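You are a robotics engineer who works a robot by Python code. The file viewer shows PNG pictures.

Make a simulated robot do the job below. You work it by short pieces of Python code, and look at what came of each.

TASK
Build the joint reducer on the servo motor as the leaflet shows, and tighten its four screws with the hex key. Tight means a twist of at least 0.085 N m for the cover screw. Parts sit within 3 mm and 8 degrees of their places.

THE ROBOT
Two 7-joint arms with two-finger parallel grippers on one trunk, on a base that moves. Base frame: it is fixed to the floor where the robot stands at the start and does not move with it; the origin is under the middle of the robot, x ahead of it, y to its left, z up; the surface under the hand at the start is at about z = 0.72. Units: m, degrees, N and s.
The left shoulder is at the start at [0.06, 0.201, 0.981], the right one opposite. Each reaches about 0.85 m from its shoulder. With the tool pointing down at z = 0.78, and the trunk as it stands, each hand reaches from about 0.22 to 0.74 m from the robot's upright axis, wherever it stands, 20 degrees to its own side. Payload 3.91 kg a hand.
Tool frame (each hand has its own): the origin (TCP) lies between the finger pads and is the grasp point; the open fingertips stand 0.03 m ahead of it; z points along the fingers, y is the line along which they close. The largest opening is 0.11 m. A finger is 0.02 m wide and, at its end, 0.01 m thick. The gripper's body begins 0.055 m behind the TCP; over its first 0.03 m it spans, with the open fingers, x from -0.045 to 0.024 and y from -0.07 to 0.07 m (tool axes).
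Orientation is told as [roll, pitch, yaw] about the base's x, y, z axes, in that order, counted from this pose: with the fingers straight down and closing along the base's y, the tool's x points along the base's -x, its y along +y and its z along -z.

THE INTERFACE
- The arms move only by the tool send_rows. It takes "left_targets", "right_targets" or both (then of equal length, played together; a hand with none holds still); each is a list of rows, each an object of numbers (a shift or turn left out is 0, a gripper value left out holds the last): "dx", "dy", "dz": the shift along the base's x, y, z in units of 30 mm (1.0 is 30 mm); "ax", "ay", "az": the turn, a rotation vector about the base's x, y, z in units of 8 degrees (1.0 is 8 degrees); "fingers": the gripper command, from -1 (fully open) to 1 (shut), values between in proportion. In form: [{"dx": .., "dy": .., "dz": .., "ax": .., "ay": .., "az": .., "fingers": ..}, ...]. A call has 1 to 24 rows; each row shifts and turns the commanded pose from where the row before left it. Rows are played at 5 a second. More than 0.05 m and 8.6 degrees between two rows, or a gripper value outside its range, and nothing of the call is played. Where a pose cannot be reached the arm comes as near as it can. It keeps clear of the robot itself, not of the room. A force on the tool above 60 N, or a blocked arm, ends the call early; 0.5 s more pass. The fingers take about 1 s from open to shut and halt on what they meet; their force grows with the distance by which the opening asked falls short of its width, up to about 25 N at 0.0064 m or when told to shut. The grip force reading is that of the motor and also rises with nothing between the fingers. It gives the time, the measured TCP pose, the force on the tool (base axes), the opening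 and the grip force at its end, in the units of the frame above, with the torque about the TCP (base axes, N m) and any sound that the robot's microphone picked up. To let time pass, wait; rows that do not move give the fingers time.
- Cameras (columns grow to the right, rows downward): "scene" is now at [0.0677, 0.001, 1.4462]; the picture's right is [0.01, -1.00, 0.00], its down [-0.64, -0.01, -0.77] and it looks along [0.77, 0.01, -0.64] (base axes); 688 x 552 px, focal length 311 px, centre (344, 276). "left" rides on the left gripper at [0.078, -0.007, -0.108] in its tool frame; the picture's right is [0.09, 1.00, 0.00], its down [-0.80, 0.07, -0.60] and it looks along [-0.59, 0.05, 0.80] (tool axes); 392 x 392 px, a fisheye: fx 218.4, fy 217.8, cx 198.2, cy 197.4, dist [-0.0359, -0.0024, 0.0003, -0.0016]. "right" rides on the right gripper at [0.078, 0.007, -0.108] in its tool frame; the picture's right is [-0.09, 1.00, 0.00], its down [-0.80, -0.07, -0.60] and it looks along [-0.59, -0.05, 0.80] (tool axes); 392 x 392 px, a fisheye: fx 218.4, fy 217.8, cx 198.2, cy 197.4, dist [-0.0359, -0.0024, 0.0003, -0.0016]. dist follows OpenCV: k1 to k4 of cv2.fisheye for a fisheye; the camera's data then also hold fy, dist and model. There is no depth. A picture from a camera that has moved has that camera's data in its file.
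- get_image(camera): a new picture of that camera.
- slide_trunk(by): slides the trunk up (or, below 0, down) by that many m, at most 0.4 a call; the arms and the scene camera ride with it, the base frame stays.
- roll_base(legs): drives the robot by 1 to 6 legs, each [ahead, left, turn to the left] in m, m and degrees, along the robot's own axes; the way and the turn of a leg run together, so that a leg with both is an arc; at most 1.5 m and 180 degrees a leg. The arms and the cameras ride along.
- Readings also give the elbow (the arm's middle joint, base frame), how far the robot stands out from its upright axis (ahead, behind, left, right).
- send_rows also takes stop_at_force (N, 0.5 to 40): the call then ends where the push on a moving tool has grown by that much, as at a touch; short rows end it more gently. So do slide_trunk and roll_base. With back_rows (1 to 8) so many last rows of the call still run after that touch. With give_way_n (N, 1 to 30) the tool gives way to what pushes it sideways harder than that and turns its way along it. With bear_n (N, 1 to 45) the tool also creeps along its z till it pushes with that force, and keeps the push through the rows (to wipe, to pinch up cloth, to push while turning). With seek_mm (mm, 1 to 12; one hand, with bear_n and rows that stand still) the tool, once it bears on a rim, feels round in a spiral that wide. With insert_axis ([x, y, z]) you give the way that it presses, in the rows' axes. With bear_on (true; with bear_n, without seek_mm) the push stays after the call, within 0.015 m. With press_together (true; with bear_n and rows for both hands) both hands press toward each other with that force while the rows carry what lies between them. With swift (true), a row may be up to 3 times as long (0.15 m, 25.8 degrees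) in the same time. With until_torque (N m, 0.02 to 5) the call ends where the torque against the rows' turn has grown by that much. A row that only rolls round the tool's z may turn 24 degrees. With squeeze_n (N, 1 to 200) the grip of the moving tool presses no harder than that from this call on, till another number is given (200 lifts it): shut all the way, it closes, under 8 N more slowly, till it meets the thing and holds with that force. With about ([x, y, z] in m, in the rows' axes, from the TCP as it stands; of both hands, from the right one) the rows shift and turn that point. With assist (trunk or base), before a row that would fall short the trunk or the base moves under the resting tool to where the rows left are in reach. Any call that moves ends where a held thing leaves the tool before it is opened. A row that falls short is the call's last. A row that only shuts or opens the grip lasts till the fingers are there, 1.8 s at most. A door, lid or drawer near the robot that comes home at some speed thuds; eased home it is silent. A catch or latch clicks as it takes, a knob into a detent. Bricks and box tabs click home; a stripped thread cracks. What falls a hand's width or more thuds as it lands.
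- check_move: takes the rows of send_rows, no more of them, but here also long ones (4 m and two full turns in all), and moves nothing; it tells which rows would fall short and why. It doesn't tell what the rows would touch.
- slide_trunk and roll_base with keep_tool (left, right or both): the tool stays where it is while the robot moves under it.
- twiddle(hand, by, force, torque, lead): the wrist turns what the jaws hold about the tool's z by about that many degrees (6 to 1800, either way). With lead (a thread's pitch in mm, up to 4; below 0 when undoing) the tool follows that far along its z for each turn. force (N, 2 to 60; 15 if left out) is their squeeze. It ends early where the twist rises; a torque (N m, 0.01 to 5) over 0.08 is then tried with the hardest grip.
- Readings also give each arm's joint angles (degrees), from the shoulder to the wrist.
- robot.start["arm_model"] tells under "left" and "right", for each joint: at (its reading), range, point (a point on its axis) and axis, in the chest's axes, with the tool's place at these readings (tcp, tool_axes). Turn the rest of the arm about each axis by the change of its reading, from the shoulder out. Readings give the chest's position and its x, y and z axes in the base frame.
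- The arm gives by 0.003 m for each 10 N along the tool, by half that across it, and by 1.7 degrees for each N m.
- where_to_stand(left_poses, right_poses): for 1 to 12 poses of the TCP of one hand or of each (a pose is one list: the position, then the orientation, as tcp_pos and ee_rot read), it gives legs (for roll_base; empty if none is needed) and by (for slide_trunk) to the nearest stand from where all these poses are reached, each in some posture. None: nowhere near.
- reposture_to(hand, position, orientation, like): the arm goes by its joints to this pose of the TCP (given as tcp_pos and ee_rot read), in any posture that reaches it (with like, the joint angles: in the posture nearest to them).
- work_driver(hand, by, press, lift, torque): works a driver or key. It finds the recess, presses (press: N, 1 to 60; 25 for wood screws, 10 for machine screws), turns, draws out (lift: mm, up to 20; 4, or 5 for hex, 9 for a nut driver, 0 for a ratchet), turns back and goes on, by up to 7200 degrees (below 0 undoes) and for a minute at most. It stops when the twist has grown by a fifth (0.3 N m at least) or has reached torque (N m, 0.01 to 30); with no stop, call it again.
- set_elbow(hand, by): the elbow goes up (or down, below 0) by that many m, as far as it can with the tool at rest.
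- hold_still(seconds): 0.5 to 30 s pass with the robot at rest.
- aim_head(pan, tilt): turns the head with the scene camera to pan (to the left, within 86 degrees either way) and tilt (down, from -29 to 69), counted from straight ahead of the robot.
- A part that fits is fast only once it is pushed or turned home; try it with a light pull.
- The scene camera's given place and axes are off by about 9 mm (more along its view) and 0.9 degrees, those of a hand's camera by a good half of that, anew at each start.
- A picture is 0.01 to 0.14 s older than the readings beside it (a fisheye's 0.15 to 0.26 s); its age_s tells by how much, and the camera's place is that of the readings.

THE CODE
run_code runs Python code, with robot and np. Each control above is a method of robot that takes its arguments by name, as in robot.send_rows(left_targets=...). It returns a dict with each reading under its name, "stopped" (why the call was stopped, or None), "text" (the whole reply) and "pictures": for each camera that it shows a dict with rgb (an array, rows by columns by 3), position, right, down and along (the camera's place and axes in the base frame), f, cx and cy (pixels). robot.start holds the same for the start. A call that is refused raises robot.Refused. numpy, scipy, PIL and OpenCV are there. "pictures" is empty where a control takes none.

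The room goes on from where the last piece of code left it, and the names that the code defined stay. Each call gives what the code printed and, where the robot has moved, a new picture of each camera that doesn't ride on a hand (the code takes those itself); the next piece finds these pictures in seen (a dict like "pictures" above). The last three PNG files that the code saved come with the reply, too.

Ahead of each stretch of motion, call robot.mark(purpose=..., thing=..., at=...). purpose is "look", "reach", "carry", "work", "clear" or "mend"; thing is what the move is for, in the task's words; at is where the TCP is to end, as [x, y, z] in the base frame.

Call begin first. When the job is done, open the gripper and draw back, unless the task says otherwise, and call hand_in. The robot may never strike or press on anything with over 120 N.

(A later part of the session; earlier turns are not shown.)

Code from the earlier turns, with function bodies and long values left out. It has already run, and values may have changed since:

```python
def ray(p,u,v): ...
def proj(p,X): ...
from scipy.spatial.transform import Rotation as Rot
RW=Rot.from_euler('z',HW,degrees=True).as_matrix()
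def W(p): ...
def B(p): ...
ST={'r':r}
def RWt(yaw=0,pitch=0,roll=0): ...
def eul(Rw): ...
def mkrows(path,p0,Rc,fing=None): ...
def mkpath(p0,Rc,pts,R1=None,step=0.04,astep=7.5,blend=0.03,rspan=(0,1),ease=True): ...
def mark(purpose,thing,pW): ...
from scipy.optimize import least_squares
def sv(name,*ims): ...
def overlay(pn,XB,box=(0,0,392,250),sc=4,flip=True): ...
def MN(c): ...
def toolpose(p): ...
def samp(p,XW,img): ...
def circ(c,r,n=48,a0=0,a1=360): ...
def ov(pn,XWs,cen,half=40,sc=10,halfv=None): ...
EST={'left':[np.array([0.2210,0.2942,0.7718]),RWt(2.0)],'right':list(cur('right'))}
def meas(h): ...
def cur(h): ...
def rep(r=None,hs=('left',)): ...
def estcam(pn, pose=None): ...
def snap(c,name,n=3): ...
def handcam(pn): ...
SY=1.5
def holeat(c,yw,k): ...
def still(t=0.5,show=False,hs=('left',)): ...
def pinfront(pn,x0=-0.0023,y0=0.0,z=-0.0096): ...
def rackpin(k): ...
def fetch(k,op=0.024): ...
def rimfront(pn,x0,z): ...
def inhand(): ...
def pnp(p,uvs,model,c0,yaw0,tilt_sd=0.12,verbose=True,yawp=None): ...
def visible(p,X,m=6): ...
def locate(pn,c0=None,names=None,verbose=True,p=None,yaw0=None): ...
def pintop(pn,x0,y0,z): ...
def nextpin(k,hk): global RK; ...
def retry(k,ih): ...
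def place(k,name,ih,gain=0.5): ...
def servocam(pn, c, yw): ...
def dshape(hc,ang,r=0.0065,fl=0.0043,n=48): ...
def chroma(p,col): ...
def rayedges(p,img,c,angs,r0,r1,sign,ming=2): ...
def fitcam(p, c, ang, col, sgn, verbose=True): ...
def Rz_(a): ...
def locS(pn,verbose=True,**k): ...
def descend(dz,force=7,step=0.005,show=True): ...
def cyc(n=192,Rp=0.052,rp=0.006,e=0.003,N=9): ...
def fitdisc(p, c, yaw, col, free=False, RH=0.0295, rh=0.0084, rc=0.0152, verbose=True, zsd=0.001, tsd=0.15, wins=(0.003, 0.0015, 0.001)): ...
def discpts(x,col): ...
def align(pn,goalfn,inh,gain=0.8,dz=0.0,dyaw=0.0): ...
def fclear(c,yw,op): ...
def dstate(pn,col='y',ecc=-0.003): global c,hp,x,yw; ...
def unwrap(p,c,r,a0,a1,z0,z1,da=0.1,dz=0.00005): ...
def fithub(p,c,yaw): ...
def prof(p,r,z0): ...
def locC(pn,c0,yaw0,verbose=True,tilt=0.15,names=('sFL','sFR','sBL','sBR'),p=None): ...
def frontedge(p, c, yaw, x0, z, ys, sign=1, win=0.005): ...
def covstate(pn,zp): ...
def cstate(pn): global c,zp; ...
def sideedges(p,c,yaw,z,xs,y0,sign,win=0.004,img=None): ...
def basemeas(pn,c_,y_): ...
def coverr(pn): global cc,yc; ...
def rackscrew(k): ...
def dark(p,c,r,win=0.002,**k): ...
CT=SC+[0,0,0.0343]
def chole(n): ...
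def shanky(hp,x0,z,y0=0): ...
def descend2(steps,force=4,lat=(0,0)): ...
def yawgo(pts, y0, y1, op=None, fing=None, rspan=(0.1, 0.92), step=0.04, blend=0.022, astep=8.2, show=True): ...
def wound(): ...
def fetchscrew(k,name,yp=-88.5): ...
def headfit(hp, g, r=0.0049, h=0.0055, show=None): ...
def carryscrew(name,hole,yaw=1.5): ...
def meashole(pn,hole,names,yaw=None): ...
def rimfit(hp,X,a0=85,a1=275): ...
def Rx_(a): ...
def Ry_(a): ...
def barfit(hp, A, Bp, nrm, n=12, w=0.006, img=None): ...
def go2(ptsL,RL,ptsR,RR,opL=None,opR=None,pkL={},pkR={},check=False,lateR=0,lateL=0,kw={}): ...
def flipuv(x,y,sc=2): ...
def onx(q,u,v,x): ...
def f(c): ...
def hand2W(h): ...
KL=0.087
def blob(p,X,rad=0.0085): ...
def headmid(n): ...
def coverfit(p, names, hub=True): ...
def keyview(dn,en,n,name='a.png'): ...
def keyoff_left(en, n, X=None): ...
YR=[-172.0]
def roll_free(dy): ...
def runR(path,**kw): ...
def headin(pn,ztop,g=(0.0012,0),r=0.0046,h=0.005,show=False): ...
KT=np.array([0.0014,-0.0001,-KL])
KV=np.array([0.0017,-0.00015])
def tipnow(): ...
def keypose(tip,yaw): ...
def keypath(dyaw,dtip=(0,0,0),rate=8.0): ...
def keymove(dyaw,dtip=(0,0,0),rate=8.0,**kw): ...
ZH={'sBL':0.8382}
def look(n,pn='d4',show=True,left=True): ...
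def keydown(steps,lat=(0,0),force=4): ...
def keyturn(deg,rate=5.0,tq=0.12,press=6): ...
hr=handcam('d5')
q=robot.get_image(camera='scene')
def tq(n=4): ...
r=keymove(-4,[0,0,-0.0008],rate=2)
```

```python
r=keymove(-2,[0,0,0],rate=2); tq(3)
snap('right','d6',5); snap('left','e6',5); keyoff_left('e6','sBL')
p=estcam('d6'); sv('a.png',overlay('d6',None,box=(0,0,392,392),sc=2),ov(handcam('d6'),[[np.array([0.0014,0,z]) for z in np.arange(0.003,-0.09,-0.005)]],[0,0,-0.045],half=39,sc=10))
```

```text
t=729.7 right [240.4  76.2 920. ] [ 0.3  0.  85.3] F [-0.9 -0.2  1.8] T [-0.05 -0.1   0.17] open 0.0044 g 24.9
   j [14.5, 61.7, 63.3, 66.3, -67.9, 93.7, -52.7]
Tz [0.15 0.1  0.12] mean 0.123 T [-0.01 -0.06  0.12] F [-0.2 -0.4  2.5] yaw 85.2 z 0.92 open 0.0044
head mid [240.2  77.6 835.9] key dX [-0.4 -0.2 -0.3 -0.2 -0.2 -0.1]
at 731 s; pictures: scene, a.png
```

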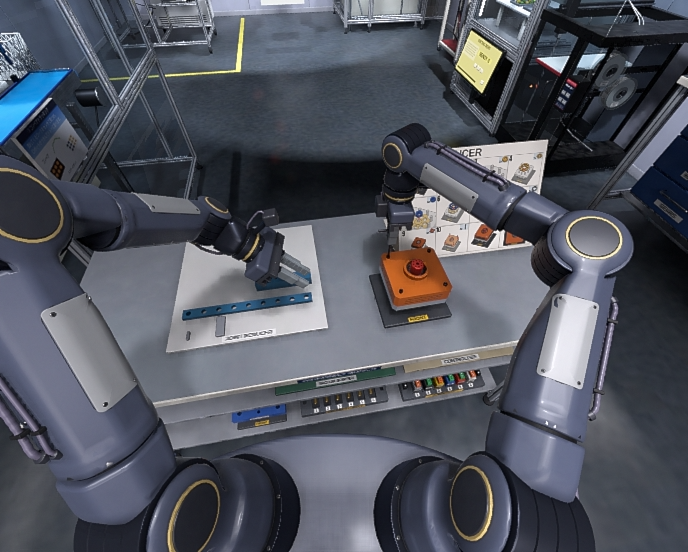

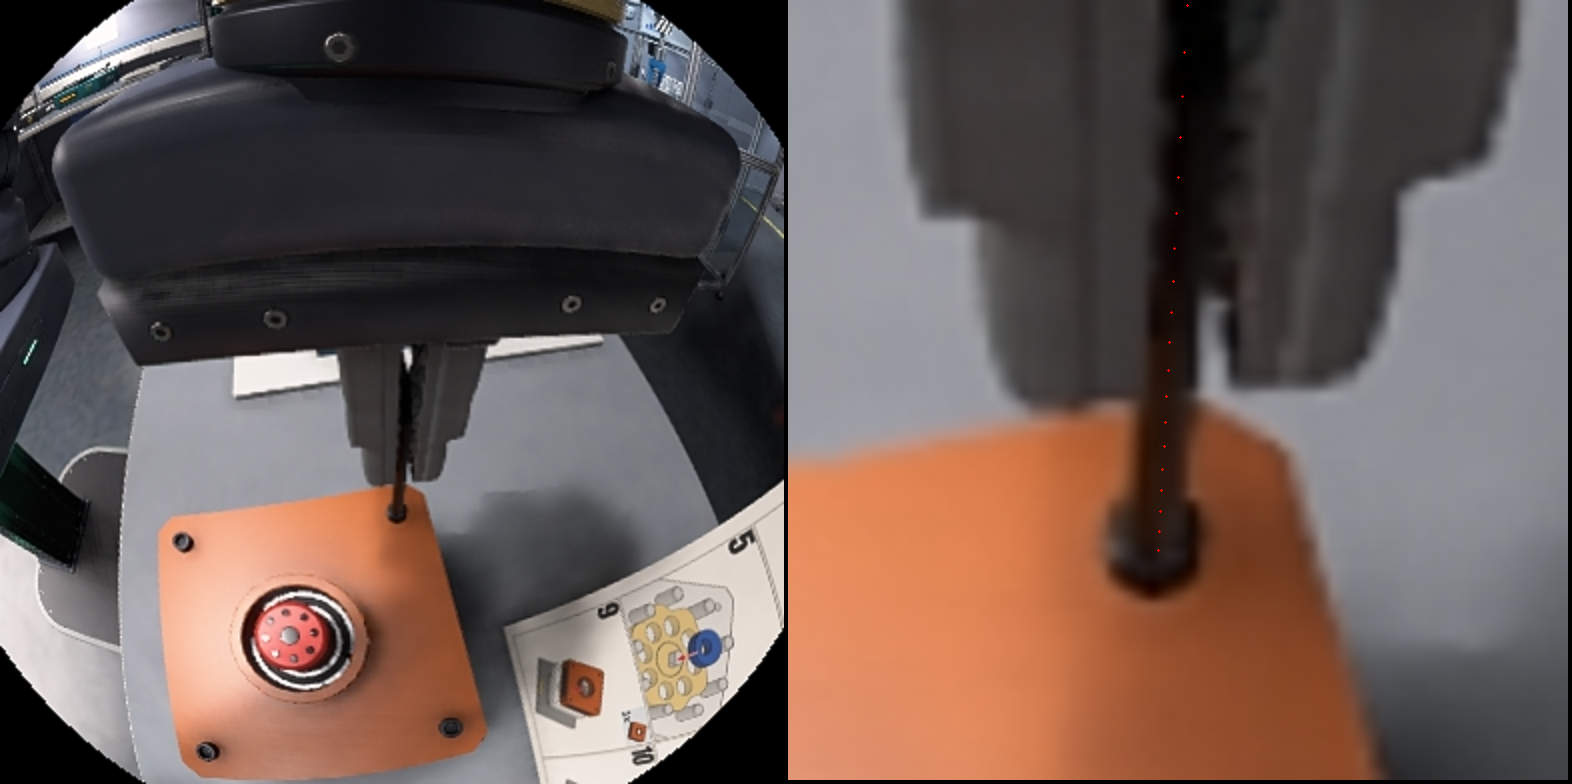

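```python
r=keymove(-10,[0,0,0],rate=3.4); tq(3)
```

```text
t=732.1 right [239.6  76.3 920.6] [-0.4 -0.1 75.1] F [1.2 0.4 2.8] T [ 0.04 -0.21  0.27] open 0.0051 g 24.8
   j [14.9, 61.2, 63.2, 67.1, -67.7, 93.0, -42.3]
Tz [0.23 0.21 0.18] mean 0.207 T [ 0.1  -0.21  0.21] F [2.1 0.7 2.2] yaw 75.0 z 0.9206 open 0.0051
at 734 s; pictures: scene
```

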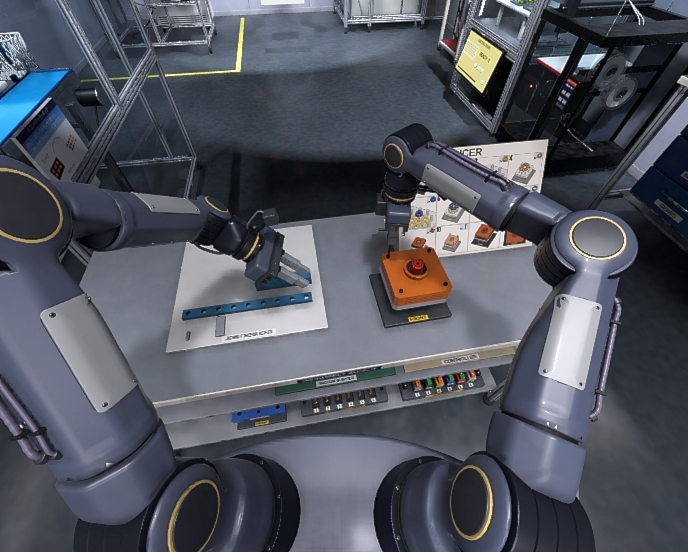

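```python
mark('clear','back-left screw',cur('right')[0]+[0,0,0.03])
r=keymove(8,[0,0,0.0005],rate=4); tq(2)
```

```text
t=734.3 right [240.   76.9 920.7] [ 0.5  0.2 82.7] F [-0.6  1.3 -0.4] T [0.06 0.06 0.  ] open 0.0045 g 25.0
   j [14.3, 61.8, 63.2, 65.8, -67.8, 94.2, -50.4]
Tz [ 0.01 -0.03] mean -0.010 T [ 0.02  0.11 -0.01] F [-0.9  0.2 -0.4] yaw 82.7 z 0.9207 open 0.0045
at 735 s; pictures: scene
```

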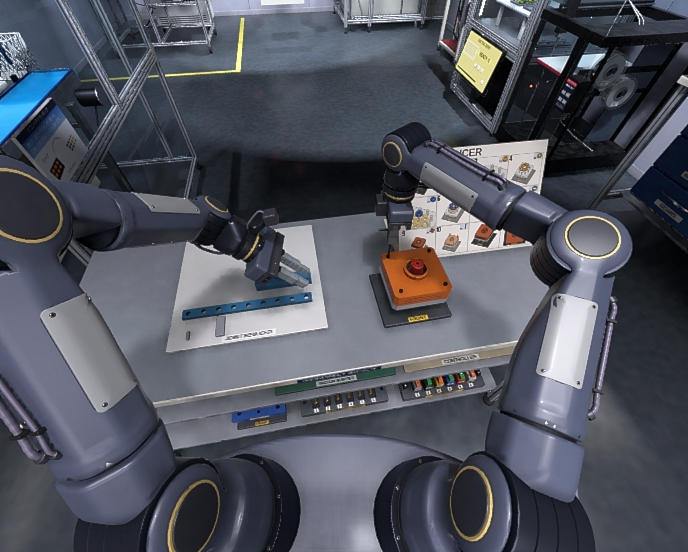

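```python
def keytravel(n,name,yaw=160,zt=0.874,hover=0.005,off=(0,0)):
    t0=tipnow(); H=chole(n); tgt=np.array([H[0]+off[0],H[1]+off[1],ZH[n]+hover]); y0=YR[0]
    mark('carry','hex key',keypose(tgt,yaw)[0])
    pts=[[t0[0],t0[1],zt],[tgt[0],tgt[1],zt],tgt]; Lh=np.linalg.norm(np.diff(np.array([t0]+pts),axis=0),axis=1).sum()
    nrow=max(abs(yaw-y0)/7.6/0.74,Lh/0.024)
    pa=mkpath(t0,np.eye(3),pts,None,step=Lh/nrow,blend=0.016); N=len(pa)
    path=[keypose(t0+[0,0,0.004],y0)]+[keypose(q,y0+(yaw-y0)*np.clip(((i+1)/N-0.1)/0.78,0,1)) for i,(q,_) in enumerate(pa)]
    r=runR(path); YR[0]=yaw; rep(r,('right',)); print('   j',r['right_joint angles'],'meas-cmd',((meas('right')[0]-cur('right')[0])*1000).round(1))
ZH.update(sFR=0.8386,sFL=0.8386,sBR=0.8382)
keytravel('sFR','front-right screw'); d=look('sFR',left=False)
hr=handcam('d4'); o=barfit(hr,[0.0014,0,-0.08],[0.0014,0,-0.04],[0,1,0],n=8,w=0.005,img=hr['rgb'][...,0].astype(float)); print((o*[1,1000,1000]).round(2).T)
sv('b.png',overlay('d4',None,box=(0,0,392,392),sc=2))
```

```text
t=739.7 right [137.9 -33.7 929.6] [ 1.000e-01 -1.000e-01  1.599e+02] F [ 0.2 -0.3 -0.5] T [ 0.02 -0.    0.03] open 0.0045 g 25.2
   j [43.2, 54.6, 81.1, 89.1, -69.3, 96.5, -128.8] meas-cmd [ 1.5  0.  -1. ]
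head in hand [  2.9    1.12 -92.48] res 0.19 -> move [-1.56 -0.78  0.  ]
[[ 0.    0.14  0.29  0.43  0.57  0.71  0.86  1.  ]
 [ 1.12  0.08  0.17  0.25  0.08  0.12 -0.38 -0.25]
 [ 7.25  4.83  4.67  4.5   5.    5.25  4.08  3.83]]
at 740 s; pictures: scene, a.png, b.png
```

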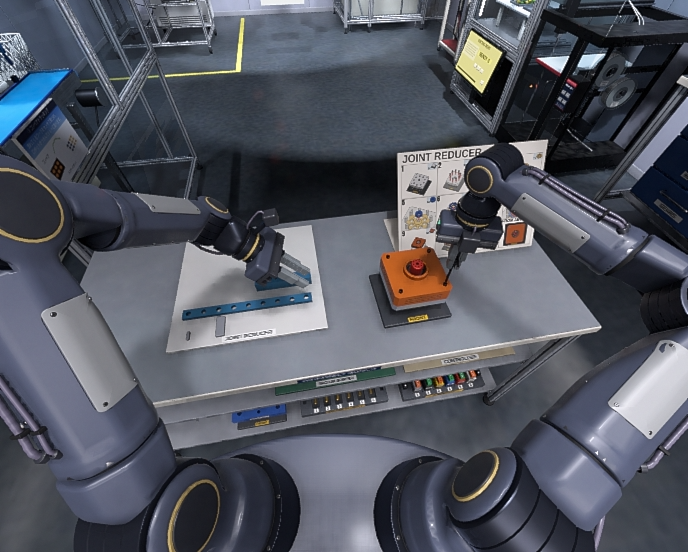

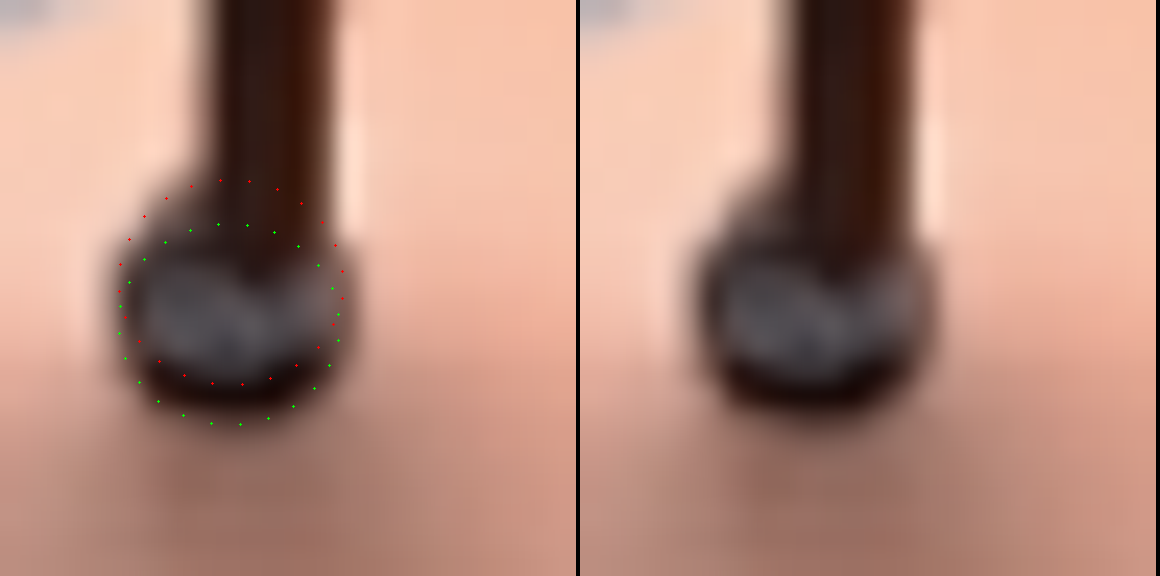

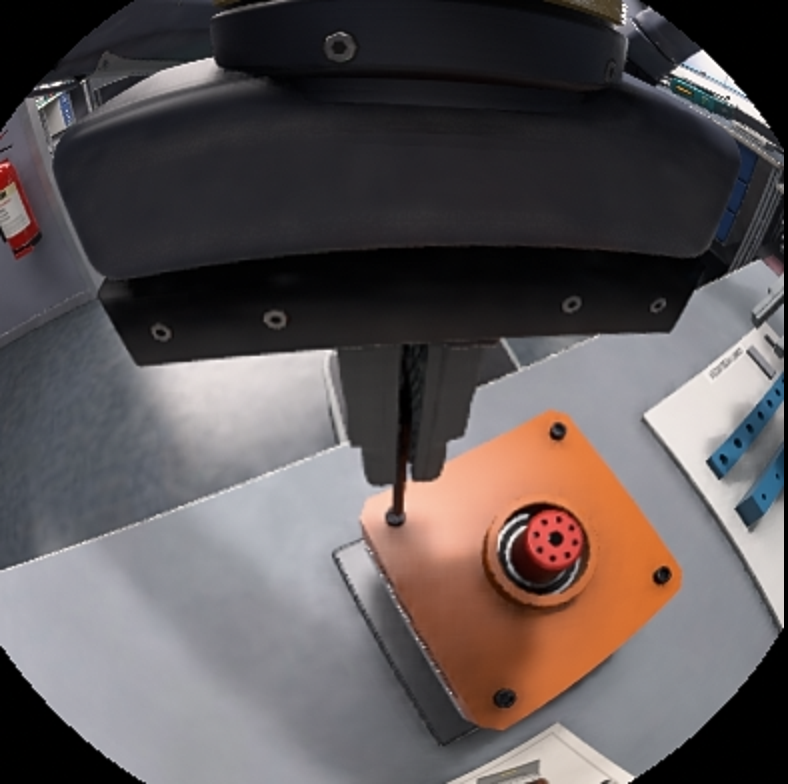

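```python
mark('reach','front-right screw',cur('right')[0]+[0,0,-0.004])
keymove(0,[-0.0010,-0.0006,-0.003]); d=look('sFR',left=False)
```

```text
t=740.7 right [136.5 -33.5 927.6] [  0.   -0.2 160. ] F [-0.3  0.7  0.9] T [-0.    0.01  0.03] open 0.0045 g 24.9
   j [43.3, 54.8, 80.8, 89.3, -69.5, 96.2, -128.8]
head in hand [  2.9    0.54 -89.76] res 0.1 -> move [-1.36 -0.24  0.  ]
at 741 s; pictures: scene, a.png
```

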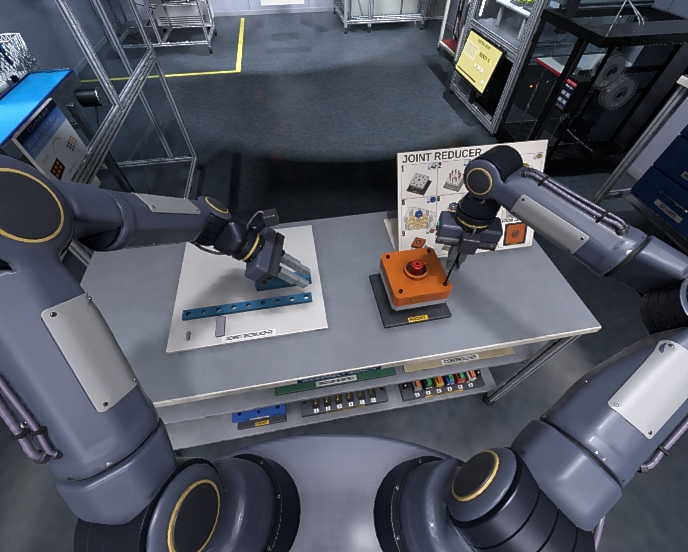

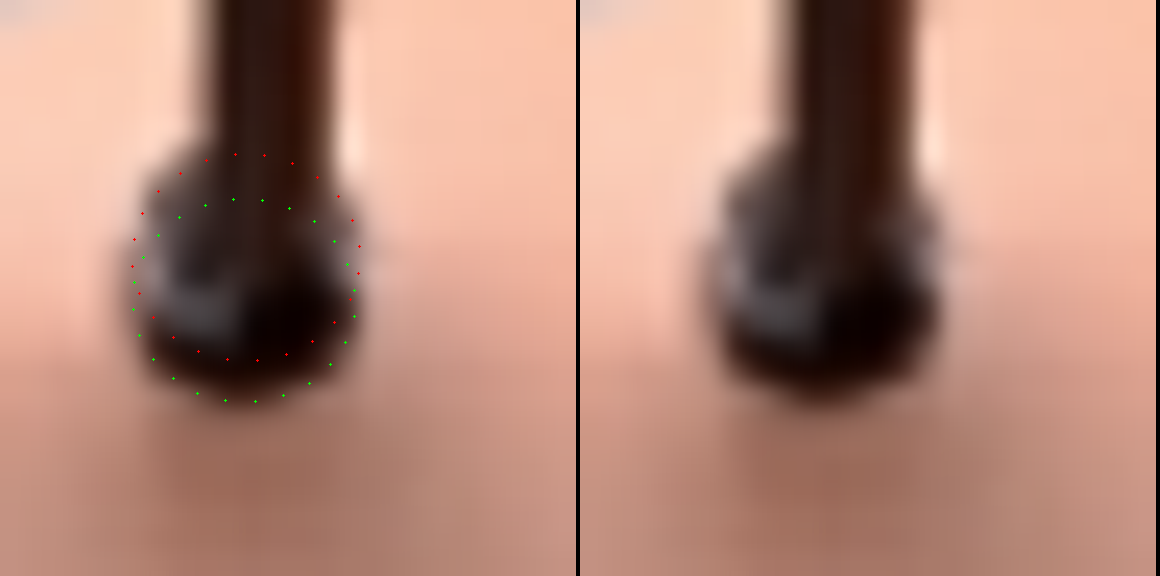

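```python
mark('work','front-right screw',cur('right')[0]+[0,0,-0.006])
r=keydown([0.0003]+[0.001]*8,lat=(-0.0009,-0.0002))
def look2(zt,pn='d5'):
    still(); snap('right',pn,4); hr=handcam(pn); Hh,res=headin(pn,zt); d=Rz_(YR[0])@np.array([*(Hh[:2]-KV),0])
    print('z',meas('right')[0][2].round(4),toolpose(pn)[0][2].round(4),'head',(Hh*1000).round(2),round(res,2),'-> move',(d*1000).round(2),'F',np.array(ST['r']['right_mean force'])@RW)
    sv('a.png',ov(hr,[circ(Hh,0.0046,24),circ(Hh-[0,0,0.005],0.0046,24)],KT,half=12,sc=24),ov(hr,[],KT,half=12,sc=24),ov(handcam('d6'),[],KT,half=12,sc=24)); return d
d=look2(-KL); print('seated reference',headin('d6',-0.0838))
```

```text
STOPPED: stopped in row 9 (right hand): the force on the tool changed by as much as was asked; the commanded pose now lies on the row's line, as far along as the tool got
t=743.5 right [135.6 -35.5 924. ] [ 0.000e+00 -1.000e-01  1.599e+02] F [0.7 0.3 0.1] T [ 0.02 -0.08 -0.02] open 0.0045 g 25.4
  >> stopped in row 9 (right hand): the force on the tool changed by as much as was asked; the commanded pose now lies on the row's line, as far along as the tool got
z 0.9241 0.9262 head [ 2.4e+00 -6.0e-02 -8.7e+01] 0.15 -> move [-0.68  0.15  0.  ] F [0.24823515 0.42822811 0.39      ]
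seated reference (array([ 0.00175219,  0.00043279, -0.0838    ]), 0.05439458132964372)
at 744 s; pictures: scene, a.png
```

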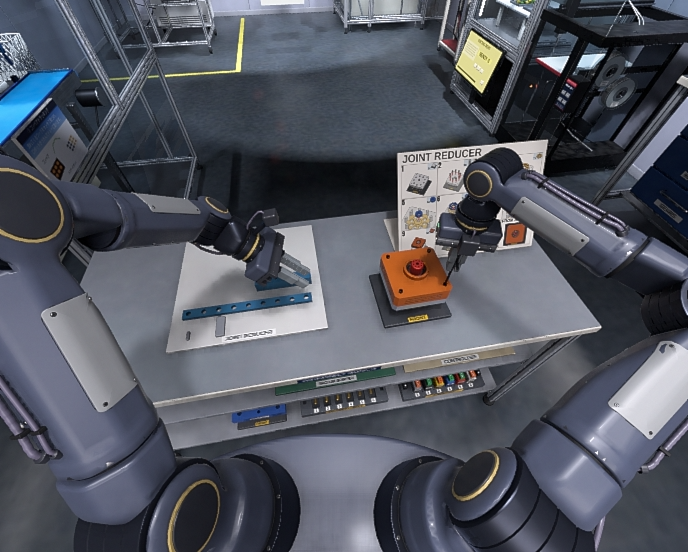

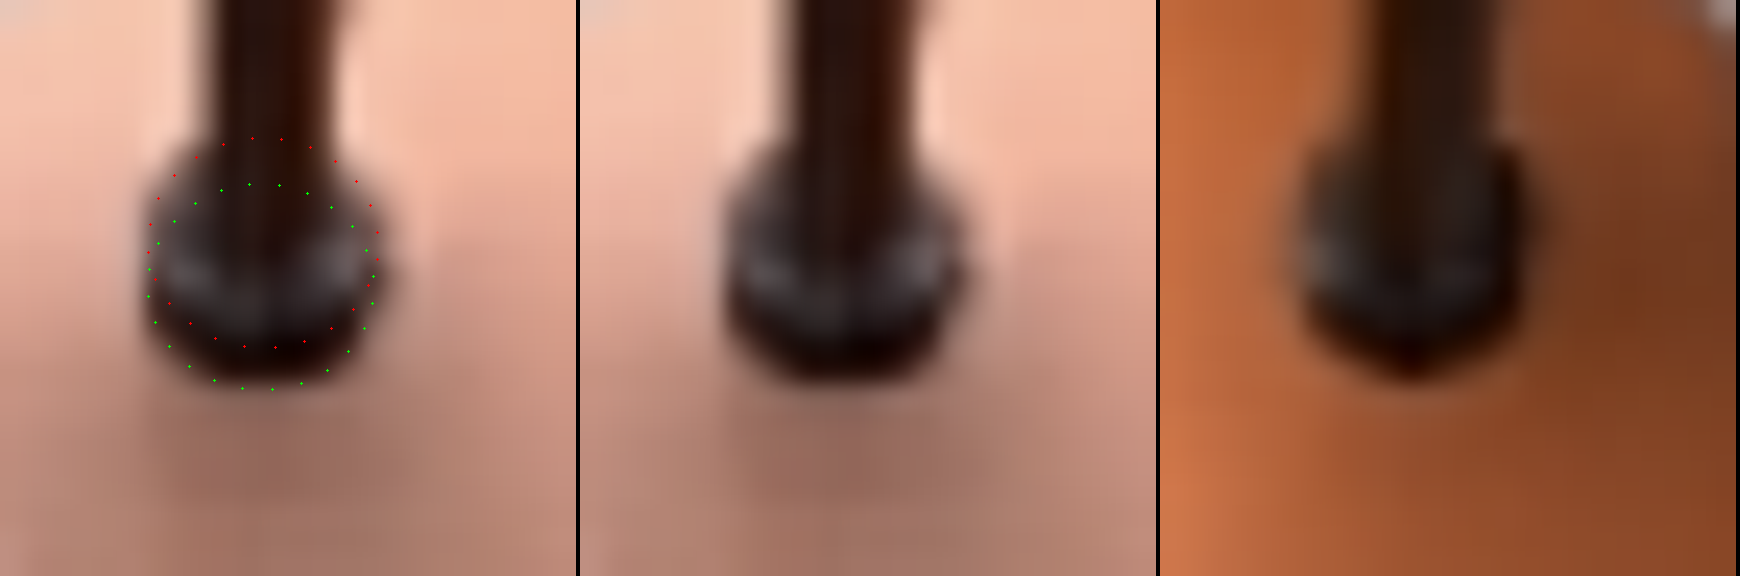

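```python
r=keyturn(140,rate=5.9,tq=0.13)
snap('right','d5',3); hr=handcam('d5'); print(headin('d5',-0.0838))
sv('a.png',ov(hr,[],KT,half=12,sc=24),ov(handcam('d6'),[],KT,half=12,sc=24))
```

```text
t=749.3 right [133.5 -33.1 923.5] [ 0.1  0.4 19.9] F [ 0.8 -0.2  6.4] T [-0.06  0.02 -0.01] open 0.0045 g 24.8
   turned 140 j [34.6, 38.6, 55.1, 90.2, -51.5, 79.2, 2.3]
(array([ 0.0012566 ,  0.00017989, -0.0838    ]), 0.10262049598266212)
at 749 s; pictures: scene, a.png
```

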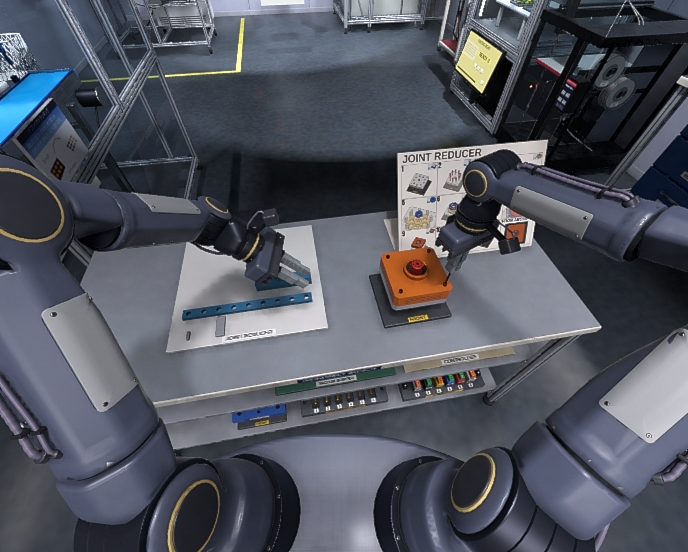

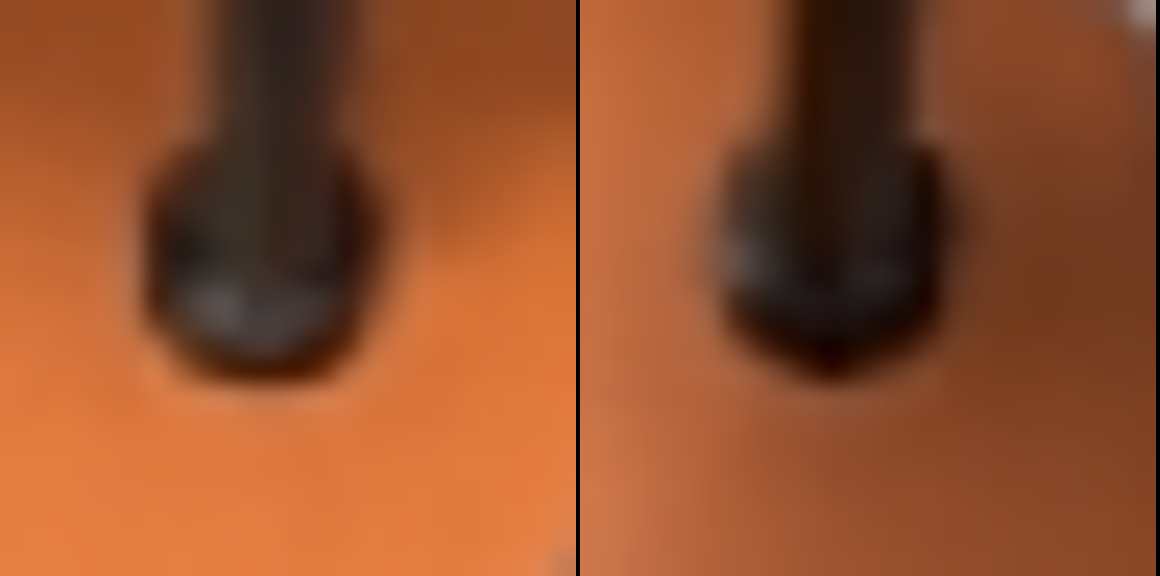

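```python
r=keyturn(144,rate=6,tq=0.13)
snap('right','d5',3); snap('left','e5',4); hr=handcam('d5'); print(headin('d5',-0.0838)); print(toolpose('d5')[0])
sv('a.png',ov(hr,[],KT,half=12,sc=24),ov(handcam('d6'),[],KT,half=12,sc=24),overlay('d5',None,box=(0,0,392,392),sc=2))
```

```text
t=754.5 right [134.8 -31.6 923.5] [ 3.000e-01  1.000e-01 -1.241e+02] F [0.6 0.2 7.4] T [0.04 0.01 0.02] open 0.0045 g 24.9
   turned 144 j [14.4, 29.2, 22.4, 90.5, -33.5, 67.7, 134.3]
(array([ 0.00143332,  0.00033999, -0.0838    ]), 0.02625343232166593)
[ 0.13715777 -0.0314762   0.92353818]
at 755 s; pictures: scene, a.png
```

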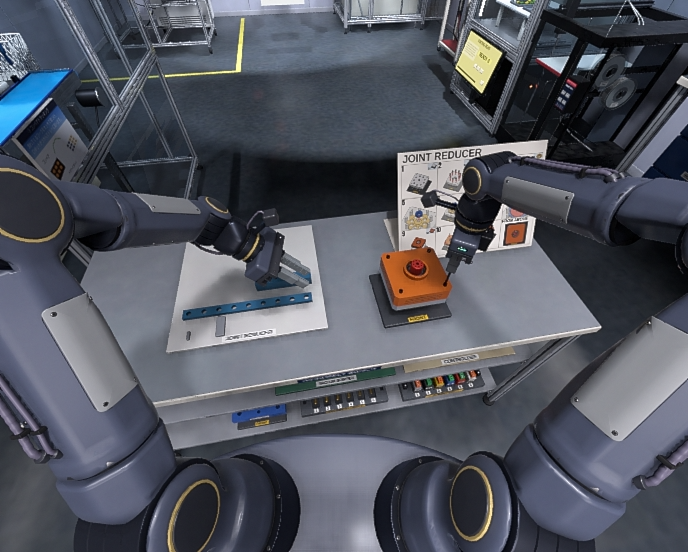

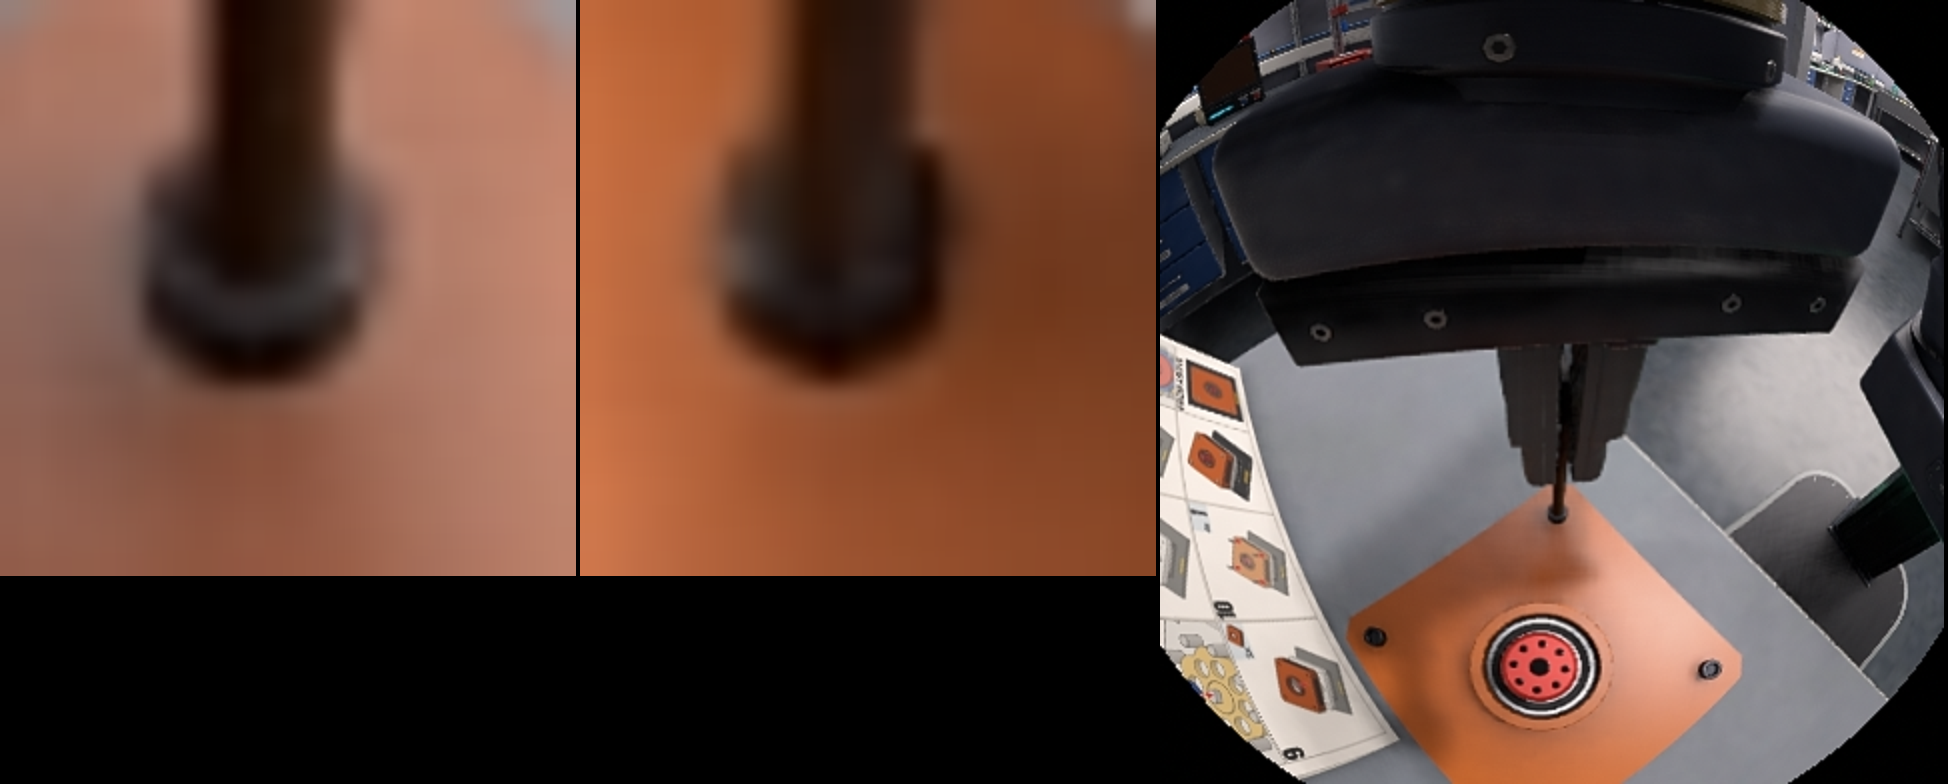

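```python
def coveredges(pn,pose=None,verbose=True):
    p=estcam(pn,pose or toolpose(pn)); rgb=p['rgb'].astype(float); img=(rgb[...,0]-rgb[...,2])/(rgb[...,0]+rgb[...,2]+20)*200
    def mv(x,X): return (np.atleast_2d(X)-CT)@Rot.from_rotvec(np.radians(x[3:])).as_matrix().T+CT+x[:3]/1000
    x=np.zeros(6); cam=W(p['position'])
    for it in range(3):
        obs=[]
        for k in range(4):
            nr=Rz_(SY+90*k)@np.array([1.,0,0]); tg=Rz_(SY+90*k)@np.array([0,1.,0])
            if (cam-CT)@nr>0.068: continue
            for s_ in np.linspace(-0.055,0.055,23):
                X=CT+nr*0.07+tg*s_; Xm=mv(x,X)[0]; uv=proj(p,B(Xm))[0]
                if not(3<uv[0]<388 and 4<uv[1]<205): continue
                ts=np.linspace(-1,1,81)*(0.005 if it==0 else 0.0025); I=samp(p,Xm+ts[:,None]*nr,img)
                hi,lo=I[:10].mean(),I[-10:].mean()
                if hi-lo<15 or lo>12: continue
                j=np.argmax(I<(hi+lo)/2); t=np.interp((hi+lo)/2,[I[j],I[j-1]],[ts[j],ts[j-1]])
                uv=proj(p,B(Xm+t*nr))[0]; obs.append((X,tg,RW.T@ray(p,*uv),k))
        def f(x):
            out=[]
            for X,tg,d,k in obs:
                a=mv(x,X)[0]; b=mv(x,X+tg*0.01)[0]; n_=np.cross(b-a,d); out.append((a-cam)@n_/np.linalg.norm(n_)/0.0003)
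            return np.r_[out,x/[5,5,5,.25,.25,1]]
        s=least_squares(f,x,loss='soft_l1'); x=s.x
    tp=(pose or toolpose(pn))[0]; Rm=Rot.from_rotvec(np.radians(x[3:])).as_matrix(); tcp=(tp-CT-x[:3]/1000)@Rm+CT
    if verbose: print(pn,'n',[sum(o[3]==k for o in obs) for k in range(4)],'shift',x.round(2),'rms',(np.std(s.fun[:-6])*0.3).round(2),'TCP rel cover',(tcp*1000).round(1))
    return p,(lambda X: mv(x,X))
def headz(p,mv,n):
    X=mv(chole(n))[0]; u,v=blob(p,X+[0,0,0.004]); d=RW.T@ray(p,u,v); cam=W(p['position'])
    h=X[:2]-cam[:2]; t=(h@h)/(d[:2]@h); return (cam[2]+t*d[2]-X[2])*1000, np.linalg.norm(h)*1000
for pn in ('d6','d5','d1','d4'):
    p,mv=coveredges(pn); print('   ',{n:np.round(headz(p,mv,n),1) for n in ('sFL','sFR','sBL','sBR')})
```

```text
d6 n [23, 21, 23, 9] shift [ 0.25 -0.62  0.54 -0.05  1.12  0.42] rms 0.24 TCP rel cover [239.1  75.6 921. ]
    {'sFL': array([  2. , 115.5]), 'sFR': array([ 0.7, 95. ]), 'sBL': array([ 9.4, 76.5]), 'sBR': array([ 3.4, 39. ])}
d5 n [15, 13, 23, 23] shift [ 2.02 -1.92  0.29 -0.17 -0.13 -1.5 ] rms 0.1 TCP rel cover [136.7 -31.2 923.2]
    {'sFL': array([-0.5, 72.6]), 'sFR': array([ 6.8, 77.8]), 'sBL': array([ nan, 75.1]), 'sBR': array([ 5.2, 80.2])}
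d1 n [12, 23, 23, 19] shift [ 1.1   0.13  0.16  0.14 -0.11  0.23] rms 0.13 TCP rel cover [240.2  79.1 935.9]
    {'sFL': array([-2.2, 35.9]), 'sFR': array([  2.7, 125.3]), 'sBL': array([11.6, 75.5]), 'sBR': array([  4. , 141.9])}
d4 n [23, 12, 17, 0] shift [-1.97 -0.67  0.97 -0.88  0.23  0.63] rms 0.16 TCP rel cover [138.4 -35.3 927. ]
    {'sFL': array([  3.7, 162.8]), 'sFR': array([ 4.3, 79.3]), 'sBL': array([  2.4, 152.8]), 'sBR': array([-4.2, 55.8])}
at 755 s; pictures: none, as the robot has not moved
```

```python
def restroke(back=304,lift=0.0085):
    pr,Rr=cur('right'); t0=tipnow(); up=pr+[0,0,lift]; y0=YR[0]
    n=int(np.ceil(back/22+0.8)); w=np.ones(n); w[0]=0.6; w[-1]=0.5; a=np.cumsum(w)/w.sum()*back
    path=[(pr+[0,0,lift*0.6],Rr),(up,Rr)]+[(up,RWt(y0+x)) for x in a]+[keypose(t0+[0,0,lift],y0+back)]
    r=runR(path); YR[0]=y0+back; rep(r,('right',)); print('   j',r['right_joint angles'],'meas-cmd',((meas('right')[0]-cur('right')[0])*1000).round(1))
    assert 'out of reach' not in r['text']
r=keyturn(20,rate=5,tq=0.13)
if not r['stopped']:
    zin=meas('right')[0][2]; ZH['sFR']=0.9232-0.0838
    restroke(); d=look('sFR',left=False)
```

```text
t=755.7 right [135.  -31.7 923.4] [   0.4    0.  -143.8] F [-0.   0.1  6.3] T [-0.01  0.03  0.01] open 0.0045 g 24.9
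   turned 20 j [11.1, 28.7, 17.8, 90.6, -31.5, 66.7, 152.6]
t=759.6 right [135.8 -33.3 929.8] [  0.2   0.  160. ] F [0.6 0.6 0.5] T [-0.03  0.04  0.01] open 0.0045 g 25.2
   j [41.1, 46.8, 70.9, 89.7, -61.6, 88.4, -132.3] meas-cmd [ 1.3  1.3 -2.1]
head in hand [  1.37  -0.33 -90.75] res 0.13 -> move [0.37 0.05 0.  ]
at 760 s; pictures: scene, a.png
```

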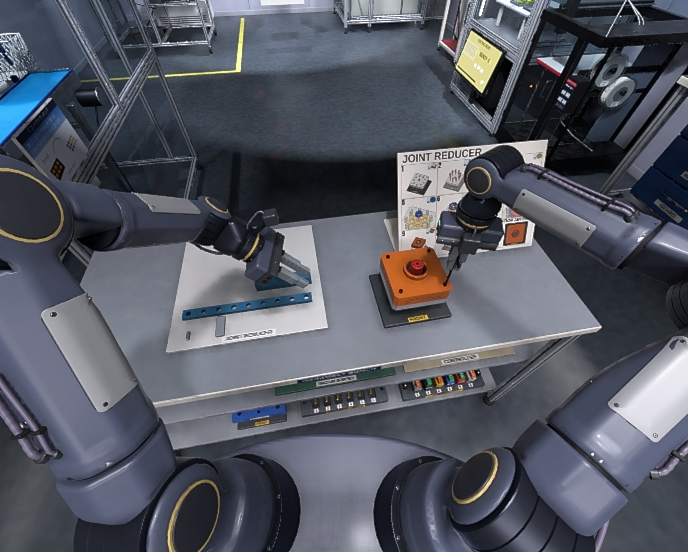

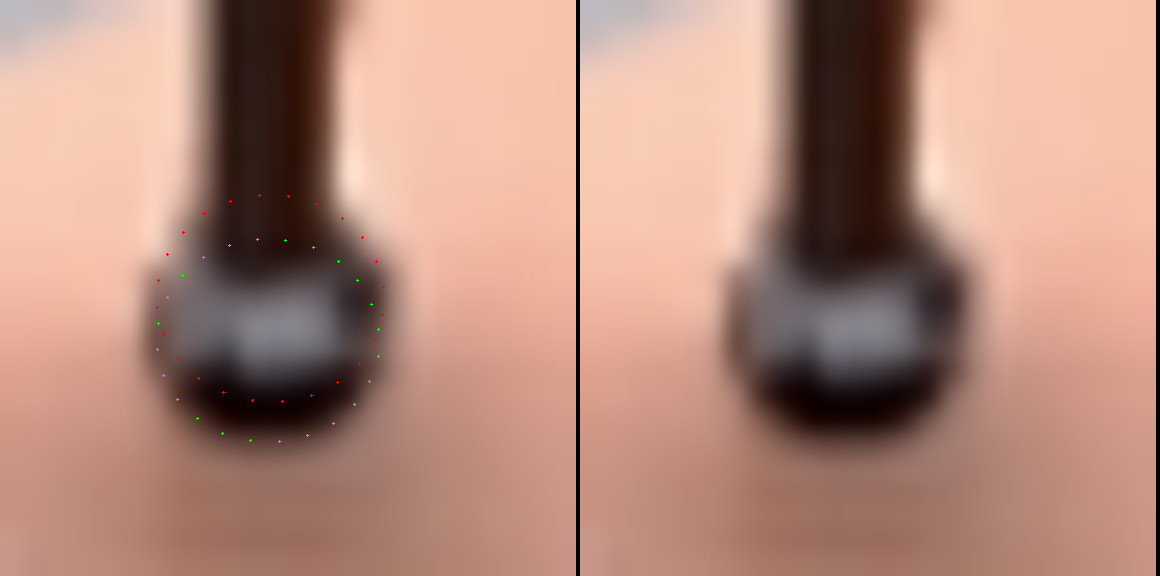

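```python
r=keydown([0.002,0.002]+[0.001]*8,lat=(0.0002,0))
r=keyturn(150,rate=6.3,tq=0.13)
snap('right','d5',3); print(headin('d5',-0.0838))
if not r['stopped']:
    r=keyturn(154,rate=6.5,tq=0.13); snap('right','d5',3); print(headin('d5',-0.0838))
hr=handcam('d5'); sv('a.png',ov(hr,[],KT,half=12,sc=24),ov(handcam('d6'),[],KT,half=12,sc=24))
```

```text
STOPPED: stopped in row 7 (right hand): the force on the tool changed by as much as was asked; the commanded pose now lies on the row's line, as far along as the tool got
t=762.1 right [134.3 -34.5 923.4] [-1.000e-01  1.000e-01  1.598e+02] F [ 1.2  1.4 -0.1] T [ 0.03 -0.06  0.03] open 0.0045 g 24.5
  >> stopped in row 7 (right hand): the force on the tool changed by as much as was asked; the commanded pose now lies on the row's line, as far along as the tool got
STOPPED: stopped in row 11 (right hand): the torque grew by the amount asked; the commanded pose is now the measured one
t=764.8 right [135.2 -34.4 921.6] [-2.000e-01 -1.000e-01  1.014e+02] F [ 0.1  0.5 -0.1] T [ 0.04 -0.09  0.  ] open 0.0045 g 25.1
  >> stopped in row 11 (right hand): the torque grew by the amount asked; the commanded pose is now the measured one
   turned 58.6 j [37.3, 40.4, 59.2, 90.7, -54.2, 80.1, -77.9]
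(array([ 2.04317649e-03,  5.64443080e-05, -8.38000000e-02]), 0.0688965432988422)
at 765 s; pictures: scene, a.png
```

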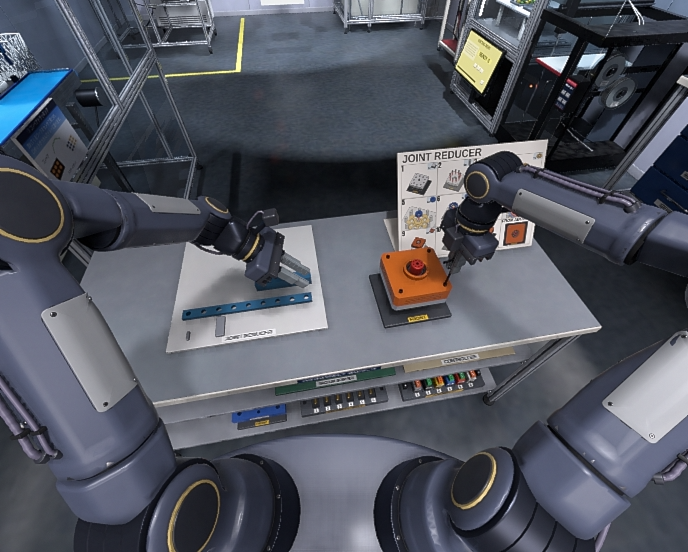

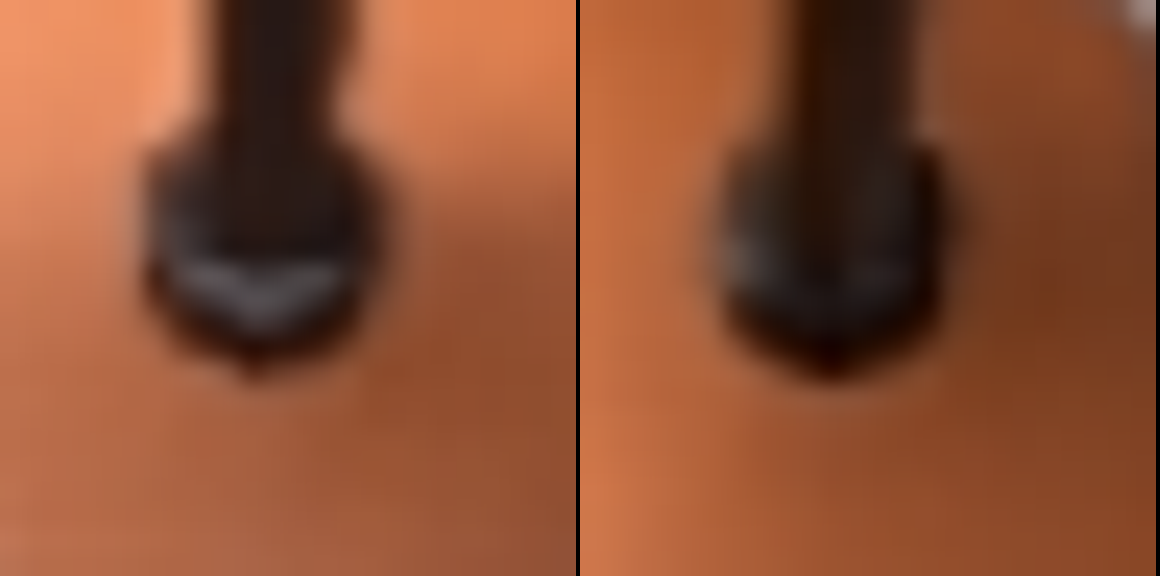

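```python
r=keymove(-9,[0,0,-0.0008],rate=3); T=tq(3)
snap('right','d7',5); snap('left','e7',5)
p,mv=coveredges('d7')
```

```text
t=765.6 right [135.4 -34.5 921.5] [-0.5 -0.3 93.2] F [-0.8  2.6  3.6] T [ 0.05 -0.04  0.25] open 0.0048 g 25.1
   j [36.7, 39.6, 57.6, 90.8, -52.9, 78.9, -70.4]
Tz [0.17 0.16 0.13] mean 0.153 T [ 0.08 -0.02  0.15] F [0.4 1.5 4.6] yaw 92.9 z 0.9215 open 0.0048
d7 n [12, 0, 3, 0] shift [-2.33 -0.06  1.21 -0.01 -0.    0.02] rms 0.06 TCP rel cover [137.3 -36.7 919.1]
at 767 s; pictures: scene
```

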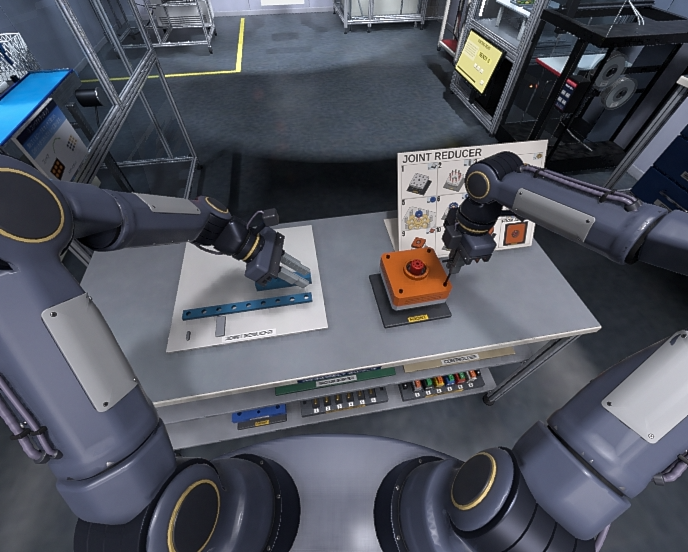

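```python
mark('clear','front-right screw',cur('right')[0]+[0,0,0.02])
r=keymove(6.5,[0,0,0.0005],rate=6.5)
ZH['sBR']=0.8378
keytravel('sBR','back-right screw',yaw=155,zt=0.858,hover=0.0045,off=(-0.0005,0)); d=look('sBR',left=False)
sv('b.png',overlay('d4',None,box=(0,0,392,392),sc=2))
```

```text
t=767.8 right [135.3 -34.7 921.4] [-0.3 -0.3 99. ] F [0.6 1.  2.4] T [ 0.15 -0.07  0.  ] open 0.0045 g 25.0
   j [37.0, 40.0, 58.2, 90.7, -53.4, 79.5, -76.0]
t=770.6 right [245.3 -32.6 926.9] [-4.000e-01 -1.000e-01  1.551e+02] F [ 0.5 -0.1  0. ] T [-0.    0.01 -0.04] open 0.0045 g 24.6
   j [22.6, 57.5, 60.2, 60.6, -64.9, 93.1, -137.7] meas-cmd [ 1.5 -1.5 -2.4]
head in hand [  2.81   0.39 -89.48] res 0.08 -> move [-1.24 -0.02  0.  ]
at 771 s; pictures: scene, a.png, b.png
```

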